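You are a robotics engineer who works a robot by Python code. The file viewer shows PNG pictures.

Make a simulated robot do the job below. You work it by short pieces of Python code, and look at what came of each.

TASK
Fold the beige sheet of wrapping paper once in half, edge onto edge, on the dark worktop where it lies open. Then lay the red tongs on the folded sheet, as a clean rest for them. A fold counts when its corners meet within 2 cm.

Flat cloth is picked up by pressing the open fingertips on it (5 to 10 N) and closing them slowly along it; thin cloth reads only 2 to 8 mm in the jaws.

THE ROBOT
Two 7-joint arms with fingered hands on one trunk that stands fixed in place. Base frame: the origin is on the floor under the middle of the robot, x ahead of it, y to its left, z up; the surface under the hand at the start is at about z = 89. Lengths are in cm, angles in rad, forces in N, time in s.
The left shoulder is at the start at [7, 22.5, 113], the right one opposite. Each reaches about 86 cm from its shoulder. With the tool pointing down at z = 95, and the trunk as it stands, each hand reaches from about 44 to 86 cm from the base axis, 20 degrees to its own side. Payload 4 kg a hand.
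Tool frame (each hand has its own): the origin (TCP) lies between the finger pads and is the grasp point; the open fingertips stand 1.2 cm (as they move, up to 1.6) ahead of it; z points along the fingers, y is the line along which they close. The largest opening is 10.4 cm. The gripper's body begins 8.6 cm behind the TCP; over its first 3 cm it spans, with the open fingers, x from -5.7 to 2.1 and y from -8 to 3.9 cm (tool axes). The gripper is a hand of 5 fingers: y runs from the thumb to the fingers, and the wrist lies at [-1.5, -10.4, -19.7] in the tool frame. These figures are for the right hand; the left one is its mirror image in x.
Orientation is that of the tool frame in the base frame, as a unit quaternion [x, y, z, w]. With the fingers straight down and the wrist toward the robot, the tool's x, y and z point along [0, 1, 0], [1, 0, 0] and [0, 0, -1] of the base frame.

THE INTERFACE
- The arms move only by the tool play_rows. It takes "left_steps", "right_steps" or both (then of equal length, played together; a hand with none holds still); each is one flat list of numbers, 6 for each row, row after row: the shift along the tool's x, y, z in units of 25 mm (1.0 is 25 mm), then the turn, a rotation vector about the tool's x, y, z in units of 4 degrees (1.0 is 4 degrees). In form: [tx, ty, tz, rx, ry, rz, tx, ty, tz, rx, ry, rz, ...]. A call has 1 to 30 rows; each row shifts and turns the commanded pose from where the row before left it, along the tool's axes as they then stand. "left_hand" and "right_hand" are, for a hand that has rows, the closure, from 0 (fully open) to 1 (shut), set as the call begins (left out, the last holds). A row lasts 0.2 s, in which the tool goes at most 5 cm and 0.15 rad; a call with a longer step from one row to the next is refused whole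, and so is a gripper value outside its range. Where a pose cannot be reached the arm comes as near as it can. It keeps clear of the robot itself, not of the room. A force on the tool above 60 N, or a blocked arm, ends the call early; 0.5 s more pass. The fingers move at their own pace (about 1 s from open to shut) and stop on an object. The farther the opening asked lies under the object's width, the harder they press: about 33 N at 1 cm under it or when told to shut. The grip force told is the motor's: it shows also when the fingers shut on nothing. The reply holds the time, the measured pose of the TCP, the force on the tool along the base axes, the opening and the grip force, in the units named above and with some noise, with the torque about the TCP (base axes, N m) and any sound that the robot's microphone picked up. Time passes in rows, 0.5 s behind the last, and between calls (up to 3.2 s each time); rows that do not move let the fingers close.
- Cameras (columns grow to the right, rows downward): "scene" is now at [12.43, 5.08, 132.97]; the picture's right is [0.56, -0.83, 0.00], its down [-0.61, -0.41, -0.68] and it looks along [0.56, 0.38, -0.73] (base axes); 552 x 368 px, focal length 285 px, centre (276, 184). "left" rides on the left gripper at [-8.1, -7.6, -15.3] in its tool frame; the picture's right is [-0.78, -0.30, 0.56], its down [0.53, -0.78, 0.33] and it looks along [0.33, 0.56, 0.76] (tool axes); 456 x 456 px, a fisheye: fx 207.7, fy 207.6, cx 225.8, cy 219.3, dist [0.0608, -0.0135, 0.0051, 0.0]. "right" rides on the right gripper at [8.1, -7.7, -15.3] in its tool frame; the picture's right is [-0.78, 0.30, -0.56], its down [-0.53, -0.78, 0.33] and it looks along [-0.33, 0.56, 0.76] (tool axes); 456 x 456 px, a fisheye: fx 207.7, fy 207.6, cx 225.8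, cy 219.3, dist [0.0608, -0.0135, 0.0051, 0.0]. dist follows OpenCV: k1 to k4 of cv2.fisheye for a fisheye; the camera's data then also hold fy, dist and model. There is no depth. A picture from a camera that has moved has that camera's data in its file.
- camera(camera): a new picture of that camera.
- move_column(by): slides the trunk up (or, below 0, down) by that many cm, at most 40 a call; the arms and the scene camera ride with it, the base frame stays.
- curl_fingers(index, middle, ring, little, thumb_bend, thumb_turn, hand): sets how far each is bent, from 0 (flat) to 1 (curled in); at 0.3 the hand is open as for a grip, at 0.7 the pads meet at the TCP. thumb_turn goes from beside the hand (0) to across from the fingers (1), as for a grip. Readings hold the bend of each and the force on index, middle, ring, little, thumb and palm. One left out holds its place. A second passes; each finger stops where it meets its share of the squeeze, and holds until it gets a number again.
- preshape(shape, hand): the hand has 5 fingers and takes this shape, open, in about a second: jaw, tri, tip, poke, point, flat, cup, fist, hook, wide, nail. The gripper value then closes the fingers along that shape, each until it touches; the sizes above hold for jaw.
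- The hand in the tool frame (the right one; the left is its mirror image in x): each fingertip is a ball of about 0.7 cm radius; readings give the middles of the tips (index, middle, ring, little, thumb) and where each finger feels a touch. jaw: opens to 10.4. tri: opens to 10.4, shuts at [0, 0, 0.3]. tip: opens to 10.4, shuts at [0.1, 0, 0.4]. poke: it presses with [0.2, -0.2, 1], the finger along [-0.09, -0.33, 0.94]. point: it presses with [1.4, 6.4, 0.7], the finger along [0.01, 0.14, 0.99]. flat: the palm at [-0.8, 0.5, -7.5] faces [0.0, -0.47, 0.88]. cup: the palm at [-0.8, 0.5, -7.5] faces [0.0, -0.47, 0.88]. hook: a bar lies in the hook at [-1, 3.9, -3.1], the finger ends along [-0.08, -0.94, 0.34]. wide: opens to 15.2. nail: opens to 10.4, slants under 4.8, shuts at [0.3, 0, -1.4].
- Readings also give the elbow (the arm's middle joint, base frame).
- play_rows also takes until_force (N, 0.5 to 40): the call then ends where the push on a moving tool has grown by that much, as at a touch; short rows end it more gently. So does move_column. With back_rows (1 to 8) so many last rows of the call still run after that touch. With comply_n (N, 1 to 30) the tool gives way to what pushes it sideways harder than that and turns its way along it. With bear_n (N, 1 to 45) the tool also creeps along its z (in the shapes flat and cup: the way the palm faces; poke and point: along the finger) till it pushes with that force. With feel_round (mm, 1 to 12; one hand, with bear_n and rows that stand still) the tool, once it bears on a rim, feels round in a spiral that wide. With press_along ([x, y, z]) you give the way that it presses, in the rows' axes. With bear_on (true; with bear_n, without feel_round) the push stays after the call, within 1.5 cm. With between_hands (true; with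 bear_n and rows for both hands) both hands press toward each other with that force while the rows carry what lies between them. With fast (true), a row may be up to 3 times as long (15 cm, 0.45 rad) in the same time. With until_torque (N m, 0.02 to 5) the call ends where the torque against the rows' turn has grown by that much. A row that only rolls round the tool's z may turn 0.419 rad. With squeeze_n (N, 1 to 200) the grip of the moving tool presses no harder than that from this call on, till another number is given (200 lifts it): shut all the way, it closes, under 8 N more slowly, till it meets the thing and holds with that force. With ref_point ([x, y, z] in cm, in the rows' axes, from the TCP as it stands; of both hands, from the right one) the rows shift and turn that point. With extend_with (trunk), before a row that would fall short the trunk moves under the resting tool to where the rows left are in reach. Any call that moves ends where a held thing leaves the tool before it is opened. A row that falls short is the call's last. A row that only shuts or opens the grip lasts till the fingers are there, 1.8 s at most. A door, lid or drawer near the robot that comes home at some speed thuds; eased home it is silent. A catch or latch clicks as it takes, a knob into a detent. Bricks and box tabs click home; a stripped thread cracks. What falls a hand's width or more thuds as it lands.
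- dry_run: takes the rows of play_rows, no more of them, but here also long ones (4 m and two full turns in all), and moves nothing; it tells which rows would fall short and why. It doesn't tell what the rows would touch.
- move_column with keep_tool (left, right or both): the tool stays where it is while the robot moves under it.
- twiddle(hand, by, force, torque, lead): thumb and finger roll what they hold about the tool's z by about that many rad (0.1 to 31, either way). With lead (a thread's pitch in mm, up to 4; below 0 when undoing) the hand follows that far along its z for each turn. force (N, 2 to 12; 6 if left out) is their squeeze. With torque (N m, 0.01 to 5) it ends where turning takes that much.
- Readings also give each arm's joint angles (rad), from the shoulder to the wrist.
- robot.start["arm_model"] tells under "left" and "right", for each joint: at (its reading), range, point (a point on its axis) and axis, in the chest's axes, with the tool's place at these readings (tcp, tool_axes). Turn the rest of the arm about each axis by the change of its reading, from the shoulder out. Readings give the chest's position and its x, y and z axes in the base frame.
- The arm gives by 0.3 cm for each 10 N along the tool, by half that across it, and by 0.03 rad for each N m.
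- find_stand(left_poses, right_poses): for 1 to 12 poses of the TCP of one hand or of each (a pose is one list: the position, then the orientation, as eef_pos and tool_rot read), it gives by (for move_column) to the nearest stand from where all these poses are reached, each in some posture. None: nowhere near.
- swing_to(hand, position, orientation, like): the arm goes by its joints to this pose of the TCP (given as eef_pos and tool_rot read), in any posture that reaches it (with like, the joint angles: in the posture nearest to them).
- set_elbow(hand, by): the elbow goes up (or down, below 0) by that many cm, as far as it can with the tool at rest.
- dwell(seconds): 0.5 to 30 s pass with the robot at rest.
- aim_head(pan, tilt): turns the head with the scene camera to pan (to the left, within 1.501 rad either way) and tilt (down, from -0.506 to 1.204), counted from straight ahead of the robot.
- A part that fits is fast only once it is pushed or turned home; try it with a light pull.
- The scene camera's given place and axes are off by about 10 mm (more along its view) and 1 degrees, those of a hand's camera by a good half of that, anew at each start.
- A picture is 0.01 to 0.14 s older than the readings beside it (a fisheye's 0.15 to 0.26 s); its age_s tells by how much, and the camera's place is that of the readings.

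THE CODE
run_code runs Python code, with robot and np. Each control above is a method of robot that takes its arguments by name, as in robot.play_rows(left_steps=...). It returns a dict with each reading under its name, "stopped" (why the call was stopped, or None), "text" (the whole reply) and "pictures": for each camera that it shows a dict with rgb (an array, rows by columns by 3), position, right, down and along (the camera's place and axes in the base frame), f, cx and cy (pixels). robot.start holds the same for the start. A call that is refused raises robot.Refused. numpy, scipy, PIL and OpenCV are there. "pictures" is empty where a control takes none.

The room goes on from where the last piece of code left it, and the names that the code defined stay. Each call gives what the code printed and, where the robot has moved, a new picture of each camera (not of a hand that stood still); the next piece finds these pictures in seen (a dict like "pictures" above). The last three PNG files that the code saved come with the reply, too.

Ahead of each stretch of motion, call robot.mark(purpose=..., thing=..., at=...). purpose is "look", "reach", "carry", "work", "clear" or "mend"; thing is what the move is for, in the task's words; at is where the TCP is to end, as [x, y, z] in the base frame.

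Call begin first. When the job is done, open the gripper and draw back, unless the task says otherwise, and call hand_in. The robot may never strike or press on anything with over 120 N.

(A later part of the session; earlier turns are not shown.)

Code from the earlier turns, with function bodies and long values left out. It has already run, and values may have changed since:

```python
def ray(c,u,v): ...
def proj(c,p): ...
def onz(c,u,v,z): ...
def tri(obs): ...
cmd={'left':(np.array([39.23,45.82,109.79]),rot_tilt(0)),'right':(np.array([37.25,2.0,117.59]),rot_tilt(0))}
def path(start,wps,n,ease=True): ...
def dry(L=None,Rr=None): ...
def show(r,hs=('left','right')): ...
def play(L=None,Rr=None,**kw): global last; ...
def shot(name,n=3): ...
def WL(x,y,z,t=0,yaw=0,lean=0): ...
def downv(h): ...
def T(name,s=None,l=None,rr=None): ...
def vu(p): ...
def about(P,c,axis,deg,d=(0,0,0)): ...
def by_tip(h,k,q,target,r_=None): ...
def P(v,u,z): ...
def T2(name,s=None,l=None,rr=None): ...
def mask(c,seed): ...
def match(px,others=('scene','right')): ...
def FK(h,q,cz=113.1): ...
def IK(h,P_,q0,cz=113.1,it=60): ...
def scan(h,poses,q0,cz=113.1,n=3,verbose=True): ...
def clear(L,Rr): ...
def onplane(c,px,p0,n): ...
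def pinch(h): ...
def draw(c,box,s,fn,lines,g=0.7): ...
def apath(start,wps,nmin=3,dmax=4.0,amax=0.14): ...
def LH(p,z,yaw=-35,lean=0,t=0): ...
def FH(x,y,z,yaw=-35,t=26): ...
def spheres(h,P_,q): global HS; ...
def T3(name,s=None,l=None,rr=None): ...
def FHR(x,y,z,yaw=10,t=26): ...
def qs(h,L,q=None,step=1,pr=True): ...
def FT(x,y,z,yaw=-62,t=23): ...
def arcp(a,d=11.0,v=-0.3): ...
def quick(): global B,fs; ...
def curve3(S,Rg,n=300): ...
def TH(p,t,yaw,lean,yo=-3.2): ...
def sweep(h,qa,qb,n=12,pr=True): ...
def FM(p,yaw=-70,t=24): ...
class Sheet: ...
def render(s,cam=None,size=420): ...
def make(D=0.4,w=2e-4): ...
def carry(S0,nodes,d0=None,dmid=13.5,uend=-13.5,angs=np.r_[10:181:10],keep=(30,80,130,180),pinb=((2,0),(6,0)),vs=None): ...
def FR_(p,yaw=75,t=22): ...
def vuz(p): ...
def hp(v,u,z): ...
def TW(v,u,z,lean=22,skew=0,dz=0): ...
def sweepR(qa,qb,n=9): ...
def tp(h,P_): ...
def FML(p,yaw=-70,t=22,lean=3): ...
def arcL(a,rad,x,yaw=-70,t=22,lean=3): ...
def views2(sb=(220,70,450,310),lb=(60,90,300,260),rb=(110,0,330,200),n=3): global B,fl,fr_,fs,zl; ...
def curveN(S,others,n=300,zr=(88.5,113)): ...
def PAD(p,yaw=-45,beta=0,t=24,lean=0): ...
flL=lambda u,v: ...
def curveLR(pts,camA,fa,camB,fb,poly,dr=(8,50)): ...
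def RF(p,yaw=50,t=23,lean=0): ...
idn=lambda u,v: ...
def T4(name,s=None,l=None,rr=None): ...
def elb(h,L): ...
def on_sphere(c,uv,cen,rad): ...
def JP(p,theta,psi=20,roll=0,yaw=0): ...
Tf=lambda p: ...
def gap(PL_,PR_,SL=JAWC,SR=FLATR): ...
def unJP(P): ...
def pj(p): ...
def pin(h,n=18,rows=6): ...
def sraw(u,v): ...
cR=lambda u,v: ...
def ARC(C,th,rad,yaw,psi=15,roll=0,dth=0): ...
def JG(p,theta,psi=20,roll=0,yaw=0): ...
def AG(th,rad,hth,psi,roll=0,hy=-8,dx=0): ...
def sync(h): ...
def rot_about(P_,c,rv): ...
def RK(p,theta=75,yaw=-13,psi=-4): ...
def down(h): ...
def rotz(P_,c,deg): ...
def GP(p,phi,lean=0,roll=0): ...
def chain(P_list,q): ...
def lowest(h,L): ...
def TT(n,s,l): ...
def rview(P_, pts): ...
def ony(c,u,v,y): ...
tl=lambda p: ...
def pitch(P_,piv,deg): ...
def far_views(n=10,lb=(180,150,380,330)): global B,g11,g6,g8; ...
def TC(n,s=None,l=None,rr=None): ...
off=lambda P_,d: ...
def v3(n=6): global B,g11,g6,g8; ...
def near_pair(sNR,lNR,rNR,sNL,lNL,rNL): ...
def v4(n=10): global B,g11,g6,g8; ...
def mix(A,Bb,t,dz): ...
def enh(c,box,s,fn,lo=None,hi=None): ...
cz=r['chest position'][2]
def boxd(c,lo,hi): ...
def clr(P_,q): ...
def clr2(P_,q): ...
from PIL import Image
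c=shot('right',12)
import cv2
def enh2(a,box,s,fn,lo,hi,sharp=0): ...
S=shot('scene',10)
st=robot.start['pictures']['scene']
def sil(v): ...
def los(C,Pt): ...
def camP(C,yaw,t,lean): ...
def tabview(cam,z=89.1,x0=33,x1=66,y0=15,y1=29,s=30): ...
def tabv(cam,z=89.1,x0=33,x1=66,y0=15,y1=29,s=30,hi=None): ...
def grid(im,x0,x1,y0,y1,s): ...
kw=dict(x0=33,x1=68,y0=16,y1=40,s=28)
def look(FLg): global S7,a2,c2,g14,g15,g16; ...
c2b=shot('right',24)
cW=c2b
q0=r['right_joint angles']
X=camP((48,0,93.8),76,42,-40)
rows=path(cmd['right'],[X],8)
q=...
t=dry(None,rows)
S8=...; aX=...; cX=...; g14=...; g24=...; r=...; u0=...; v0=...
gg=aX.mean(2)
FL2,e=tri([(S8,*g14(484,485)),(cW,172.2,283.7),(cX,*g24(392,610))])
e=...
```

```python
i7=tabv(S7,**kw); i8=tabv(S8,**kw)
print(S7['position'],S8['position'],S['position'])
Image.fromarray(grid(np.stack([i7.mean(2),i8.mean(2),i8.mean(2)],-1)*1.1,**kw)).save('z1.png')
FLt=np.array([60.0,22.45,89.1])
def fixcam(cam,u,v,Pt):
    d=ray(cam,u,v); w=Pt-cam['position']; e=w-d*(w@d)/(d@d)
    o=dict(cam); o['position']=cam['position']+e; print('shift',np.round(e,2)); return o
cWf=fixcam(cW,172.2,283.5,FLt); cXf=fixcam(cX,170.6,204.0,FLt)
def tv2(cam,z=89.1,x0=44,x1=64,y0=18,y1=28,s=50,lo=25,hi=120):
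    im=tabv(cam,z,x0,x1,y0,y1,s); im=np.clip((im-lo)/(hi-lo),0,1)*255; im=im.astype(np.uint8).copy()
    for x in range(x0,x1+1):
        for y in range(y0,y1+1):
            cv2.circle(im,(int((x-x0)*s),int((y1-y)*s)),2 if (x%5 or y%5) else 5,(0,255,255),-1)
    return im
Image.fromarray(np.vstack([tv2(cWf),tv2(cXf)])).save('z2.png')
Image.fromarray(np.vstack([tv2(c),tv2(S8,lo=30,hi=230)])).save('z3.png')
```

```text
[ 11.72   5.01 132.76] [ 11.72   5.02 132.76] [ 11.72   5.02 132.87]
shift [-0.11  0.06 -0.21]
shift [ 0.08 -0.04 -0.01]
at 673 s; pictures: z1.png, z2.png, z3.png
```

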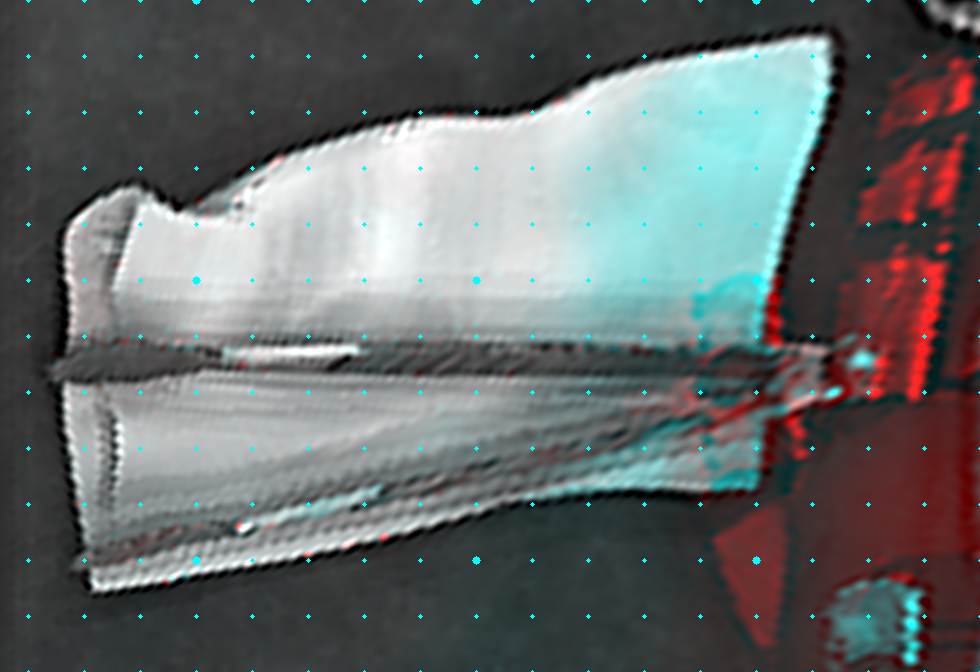

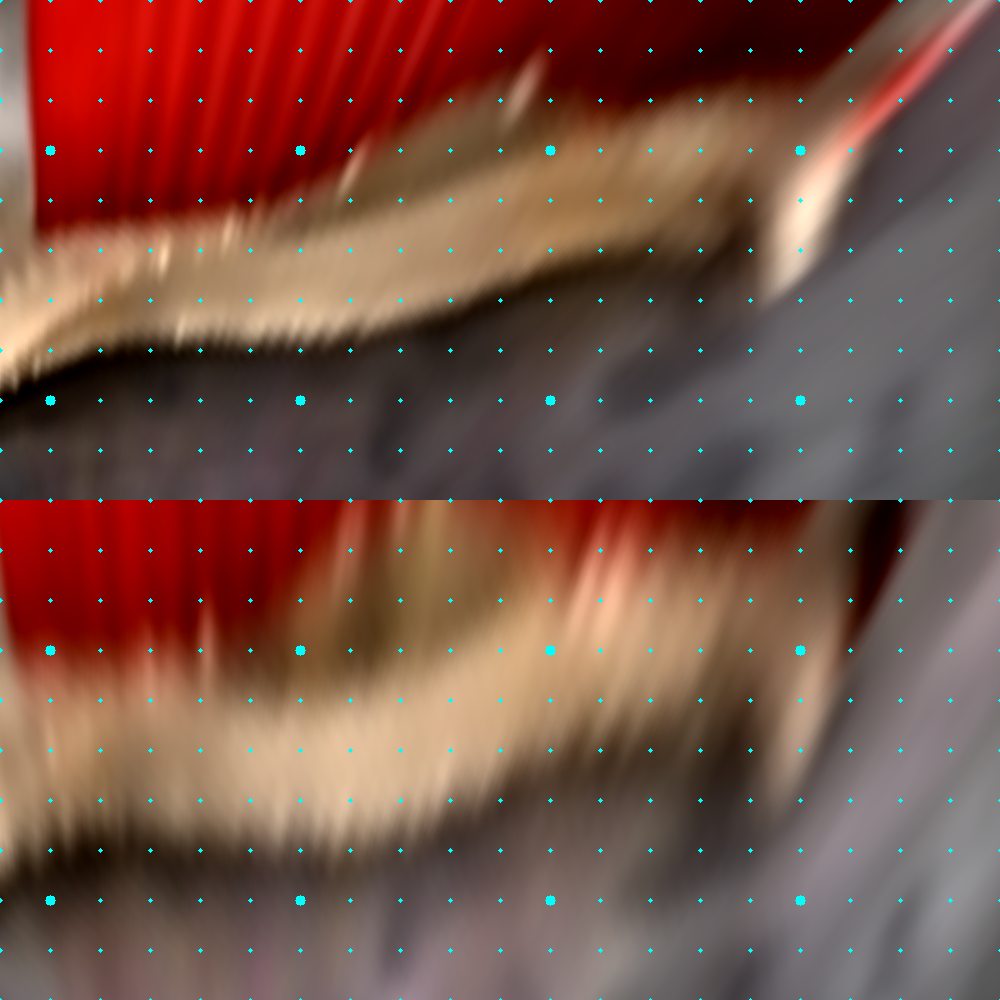

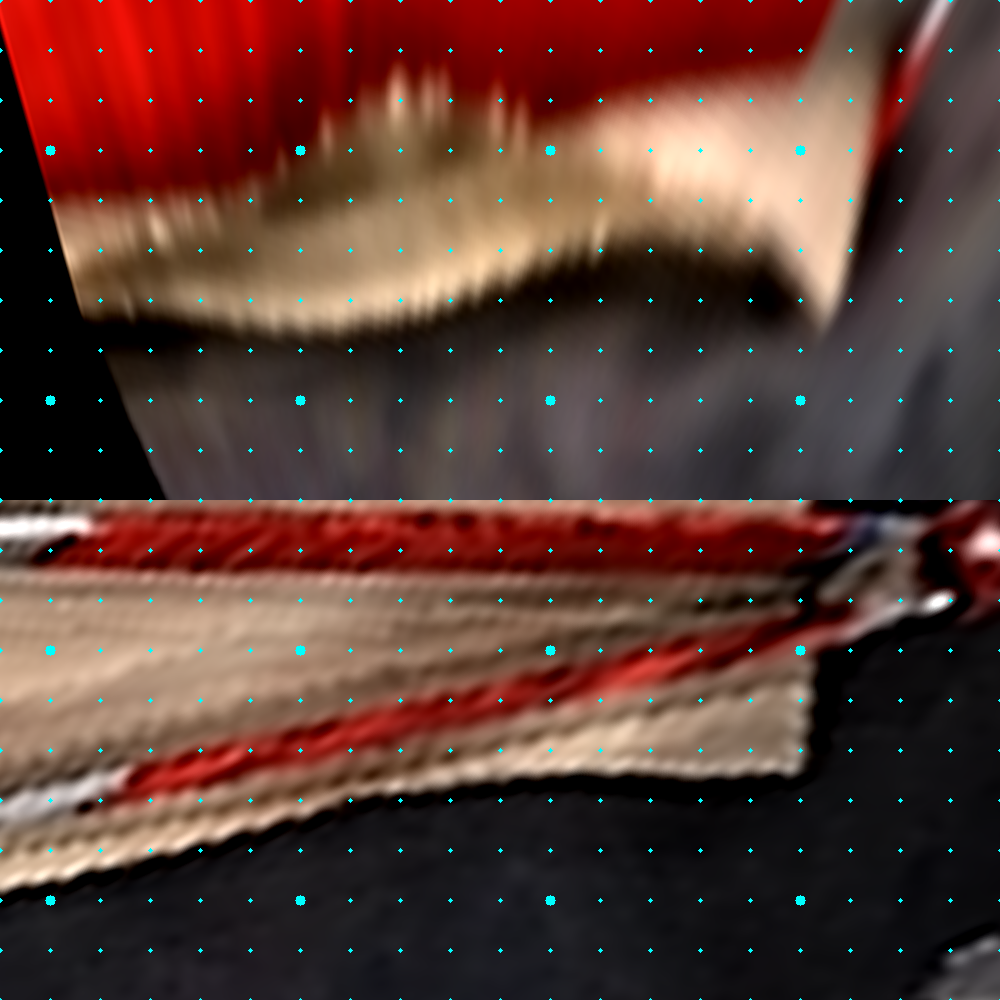

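```python
E1=RF((55,13,103),70,32,-22); E2=RF((52,2,107),55,22,0)
rows=path(cmd['right'],[E1,E2],12); q=r['right_joint angles']
for P_ in rows:
    q,err,mg,_=IK('right',P_,q,cz,it=20); print(np.round(P_[0],1),clr2(P_,q),round(err,2),round(float(mg.min()),2))
t=dry(None,rows); print(t)
if 'every row is in reach' in t:
    robot.mark(purpose='clear',thing='folded sheet and tongs',at=[float(x) for x in E2[0]])
    r=play([cmd['left']]*len(rows),rows,left_hand=0.0,right_hand=0.0); show(r)
    S9=shot('scene',12); L9=shot('left',8)
    i9=tabv(S9,**kw)
    Image.fromarray(grid(np.stack([i8.mean(2),i9.mean(2),i9.mean(2)],-1)*1.1,**kw)).save('z1.png')
    a0=st['rgb'].astype(np.float32).mean(2); a9=S9['rgbf'].astype(np.float32).mean(2)
    Image.fromarray(np.clip(np.stack([a0,a9,a9],-1),0,255).astype(np.uint8)).resize((1104,736),Image.LANCZOS).save('z2.png')
    Image.fromarray(S9['rgb']).resize((1104,736),Image.LANCZOS).save('z3.png')
```

```text
[60.9 12.2 94.3] (np.float64(2.4), (0, 21)) 0.0 0.16
[59.7 11.  94.4] (np.float64(3.4), (0, 21)) 0.0 0.19
[58.2  9.5 94.7] (np.float64(4.8), (0, 21)) 0.0 0.23
[56.5  7.8 95. ] (np.float64(6.5), (2, 18)) 0.0 0.27
[54.8  6.  95.5] (np.float64(7.4), (2, 18)) 0.0 0.33
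[53.1  4.  96.1] (np.float64(8.2), (2, 18)) 0.0 0.38
[51.4  2.1 96.9] (np.float64(9.1), (2, 18)) 0.0 0.42
[49.9  0.3 97.8] (np.float64(10.0), (2, 18)) 0.0 0.39
[48.5 -1.4 98.8] (np.float64(10.9), (2, 18)) 0.0 0.33
[47.4 -2.9 99.8] (np.float64(11.7), (2, 18)) 0.0 0.29
[ 46.5  -4.  100.6] (np.float64(12.3), (2, 18)) 0.0 0.26
[ 45.9  -4.8 101.2] (np.float64(12.8), (2, 18)) 0.0 0.24
every row is in reach
right fingertips at the last pose, as now bent (base frame): [[49.3, 2.3, 107.2], [51.8, 2.0, 107.0], [53.0, -0.1, 107.1], [53.4, -3.5, 107.5], [44.4, 0.2, 107.7]]
t 676.0 stopped None
left pos [ 39.87  39.85 107.99] cmd [ 40.  40. 108.] roterr deg [ 0.04 -0.23 -0.08] F [0.6, -1.0, 0.0] M [0.02, -0.02, -0.03] w 9.98 gf 0.0
   ff [0.0, 0.0, 0.0, 0.0, 0.0, 0.0] tips [[-0.62, 5.89, 0.38], [1.04, 5.86, 0.45], [2.63, 6.06, 0.1], [4.29, 5.67, -1.89], [0.02, -6.02, 0.19]] elbow [10.91, 55.44, 113.36]
right pos [ 45.69  -4.88 101.16] cmd [ 45.88  -4.83 101.19] roterr deg [ 0.27 -0.28 -0.  ] F [0.0, 0.0, -0.2] M [0.03, 0.04, 0.02] w 0.0 gf 0.0
   ff [0.0, 0.0, 0.1, 0.0, 0.1, 0.0] tips [[1.2, 9.61, -2.48], [-1.07, 10.64, -1.87], [-3.3, 9.74, -2.41], [-5.55, 7.52, -3.69], [4.01, 5.66, -4.62]] elbow [26.53, -48.83, 117.84]
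at 676 s; pictures: scene, right, left, z1.png, z2.png, z3.png
```

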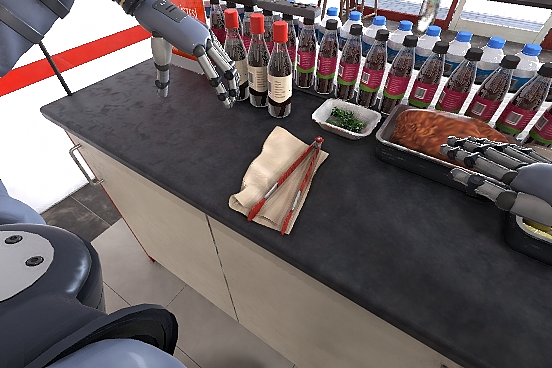

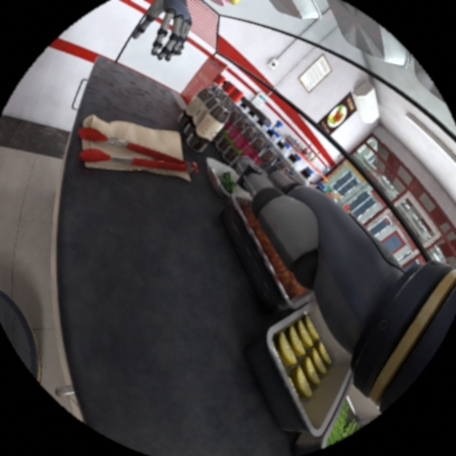

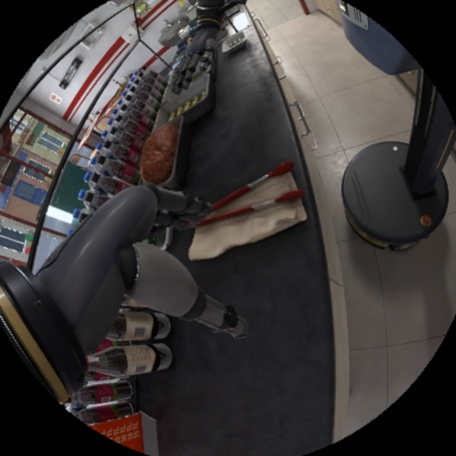

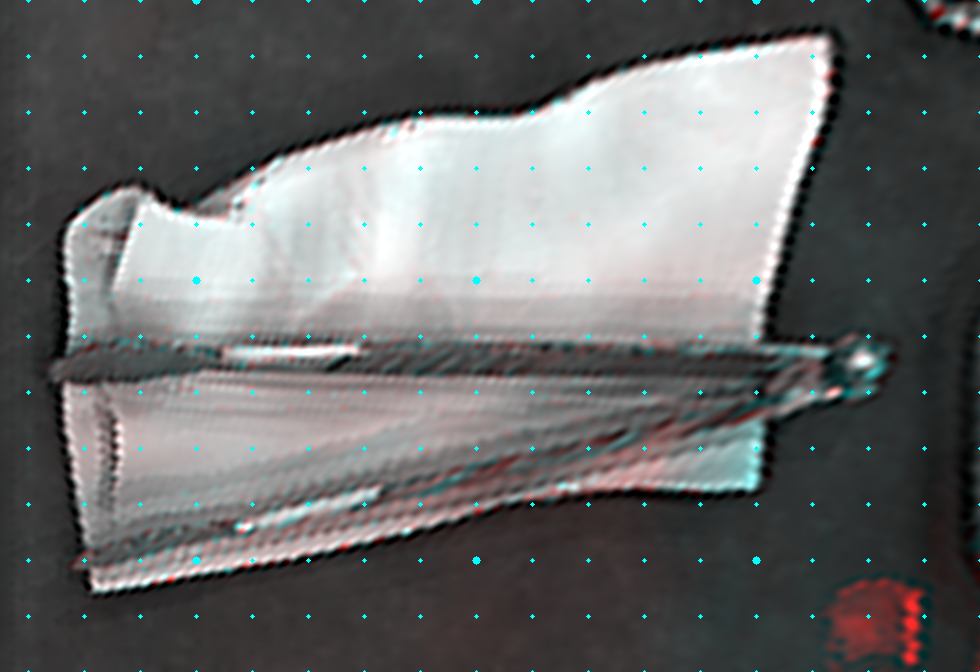

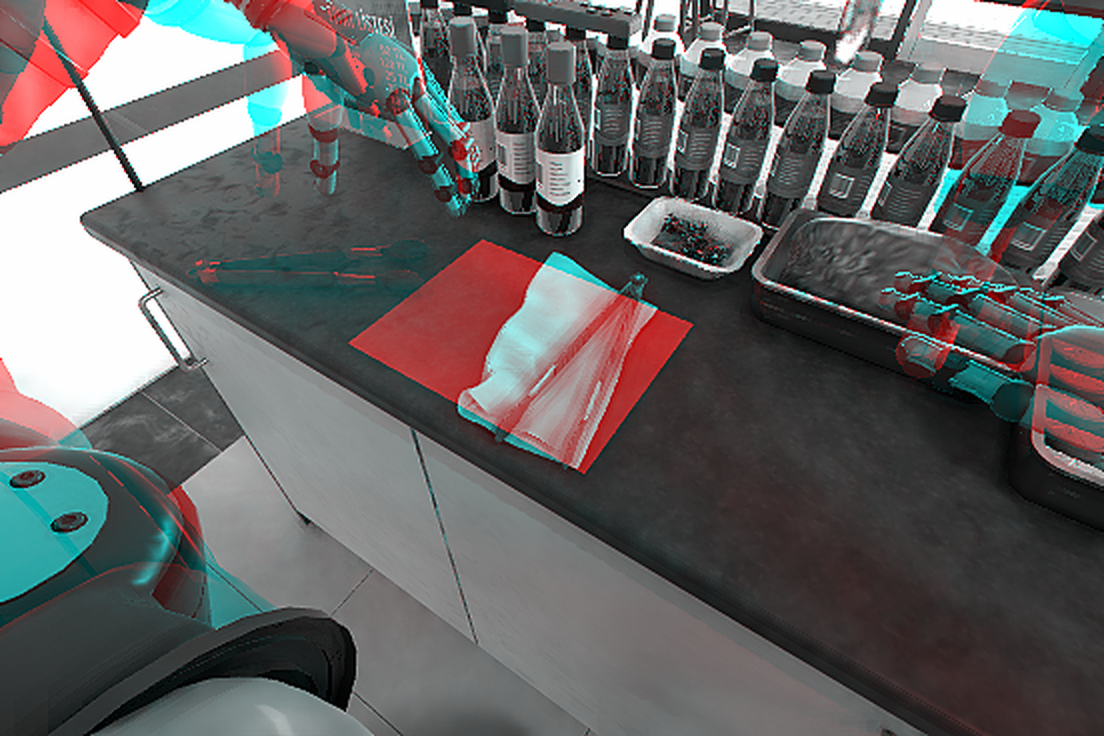

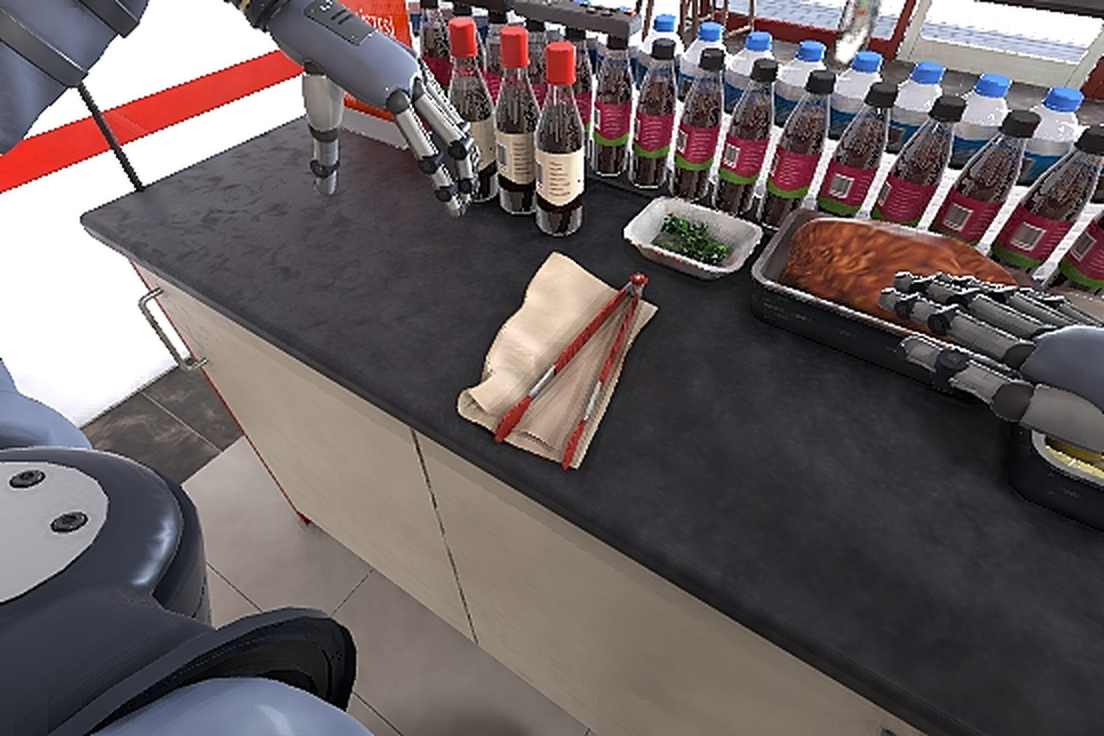

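Request:
hand_in()

```text
Handed in.
```

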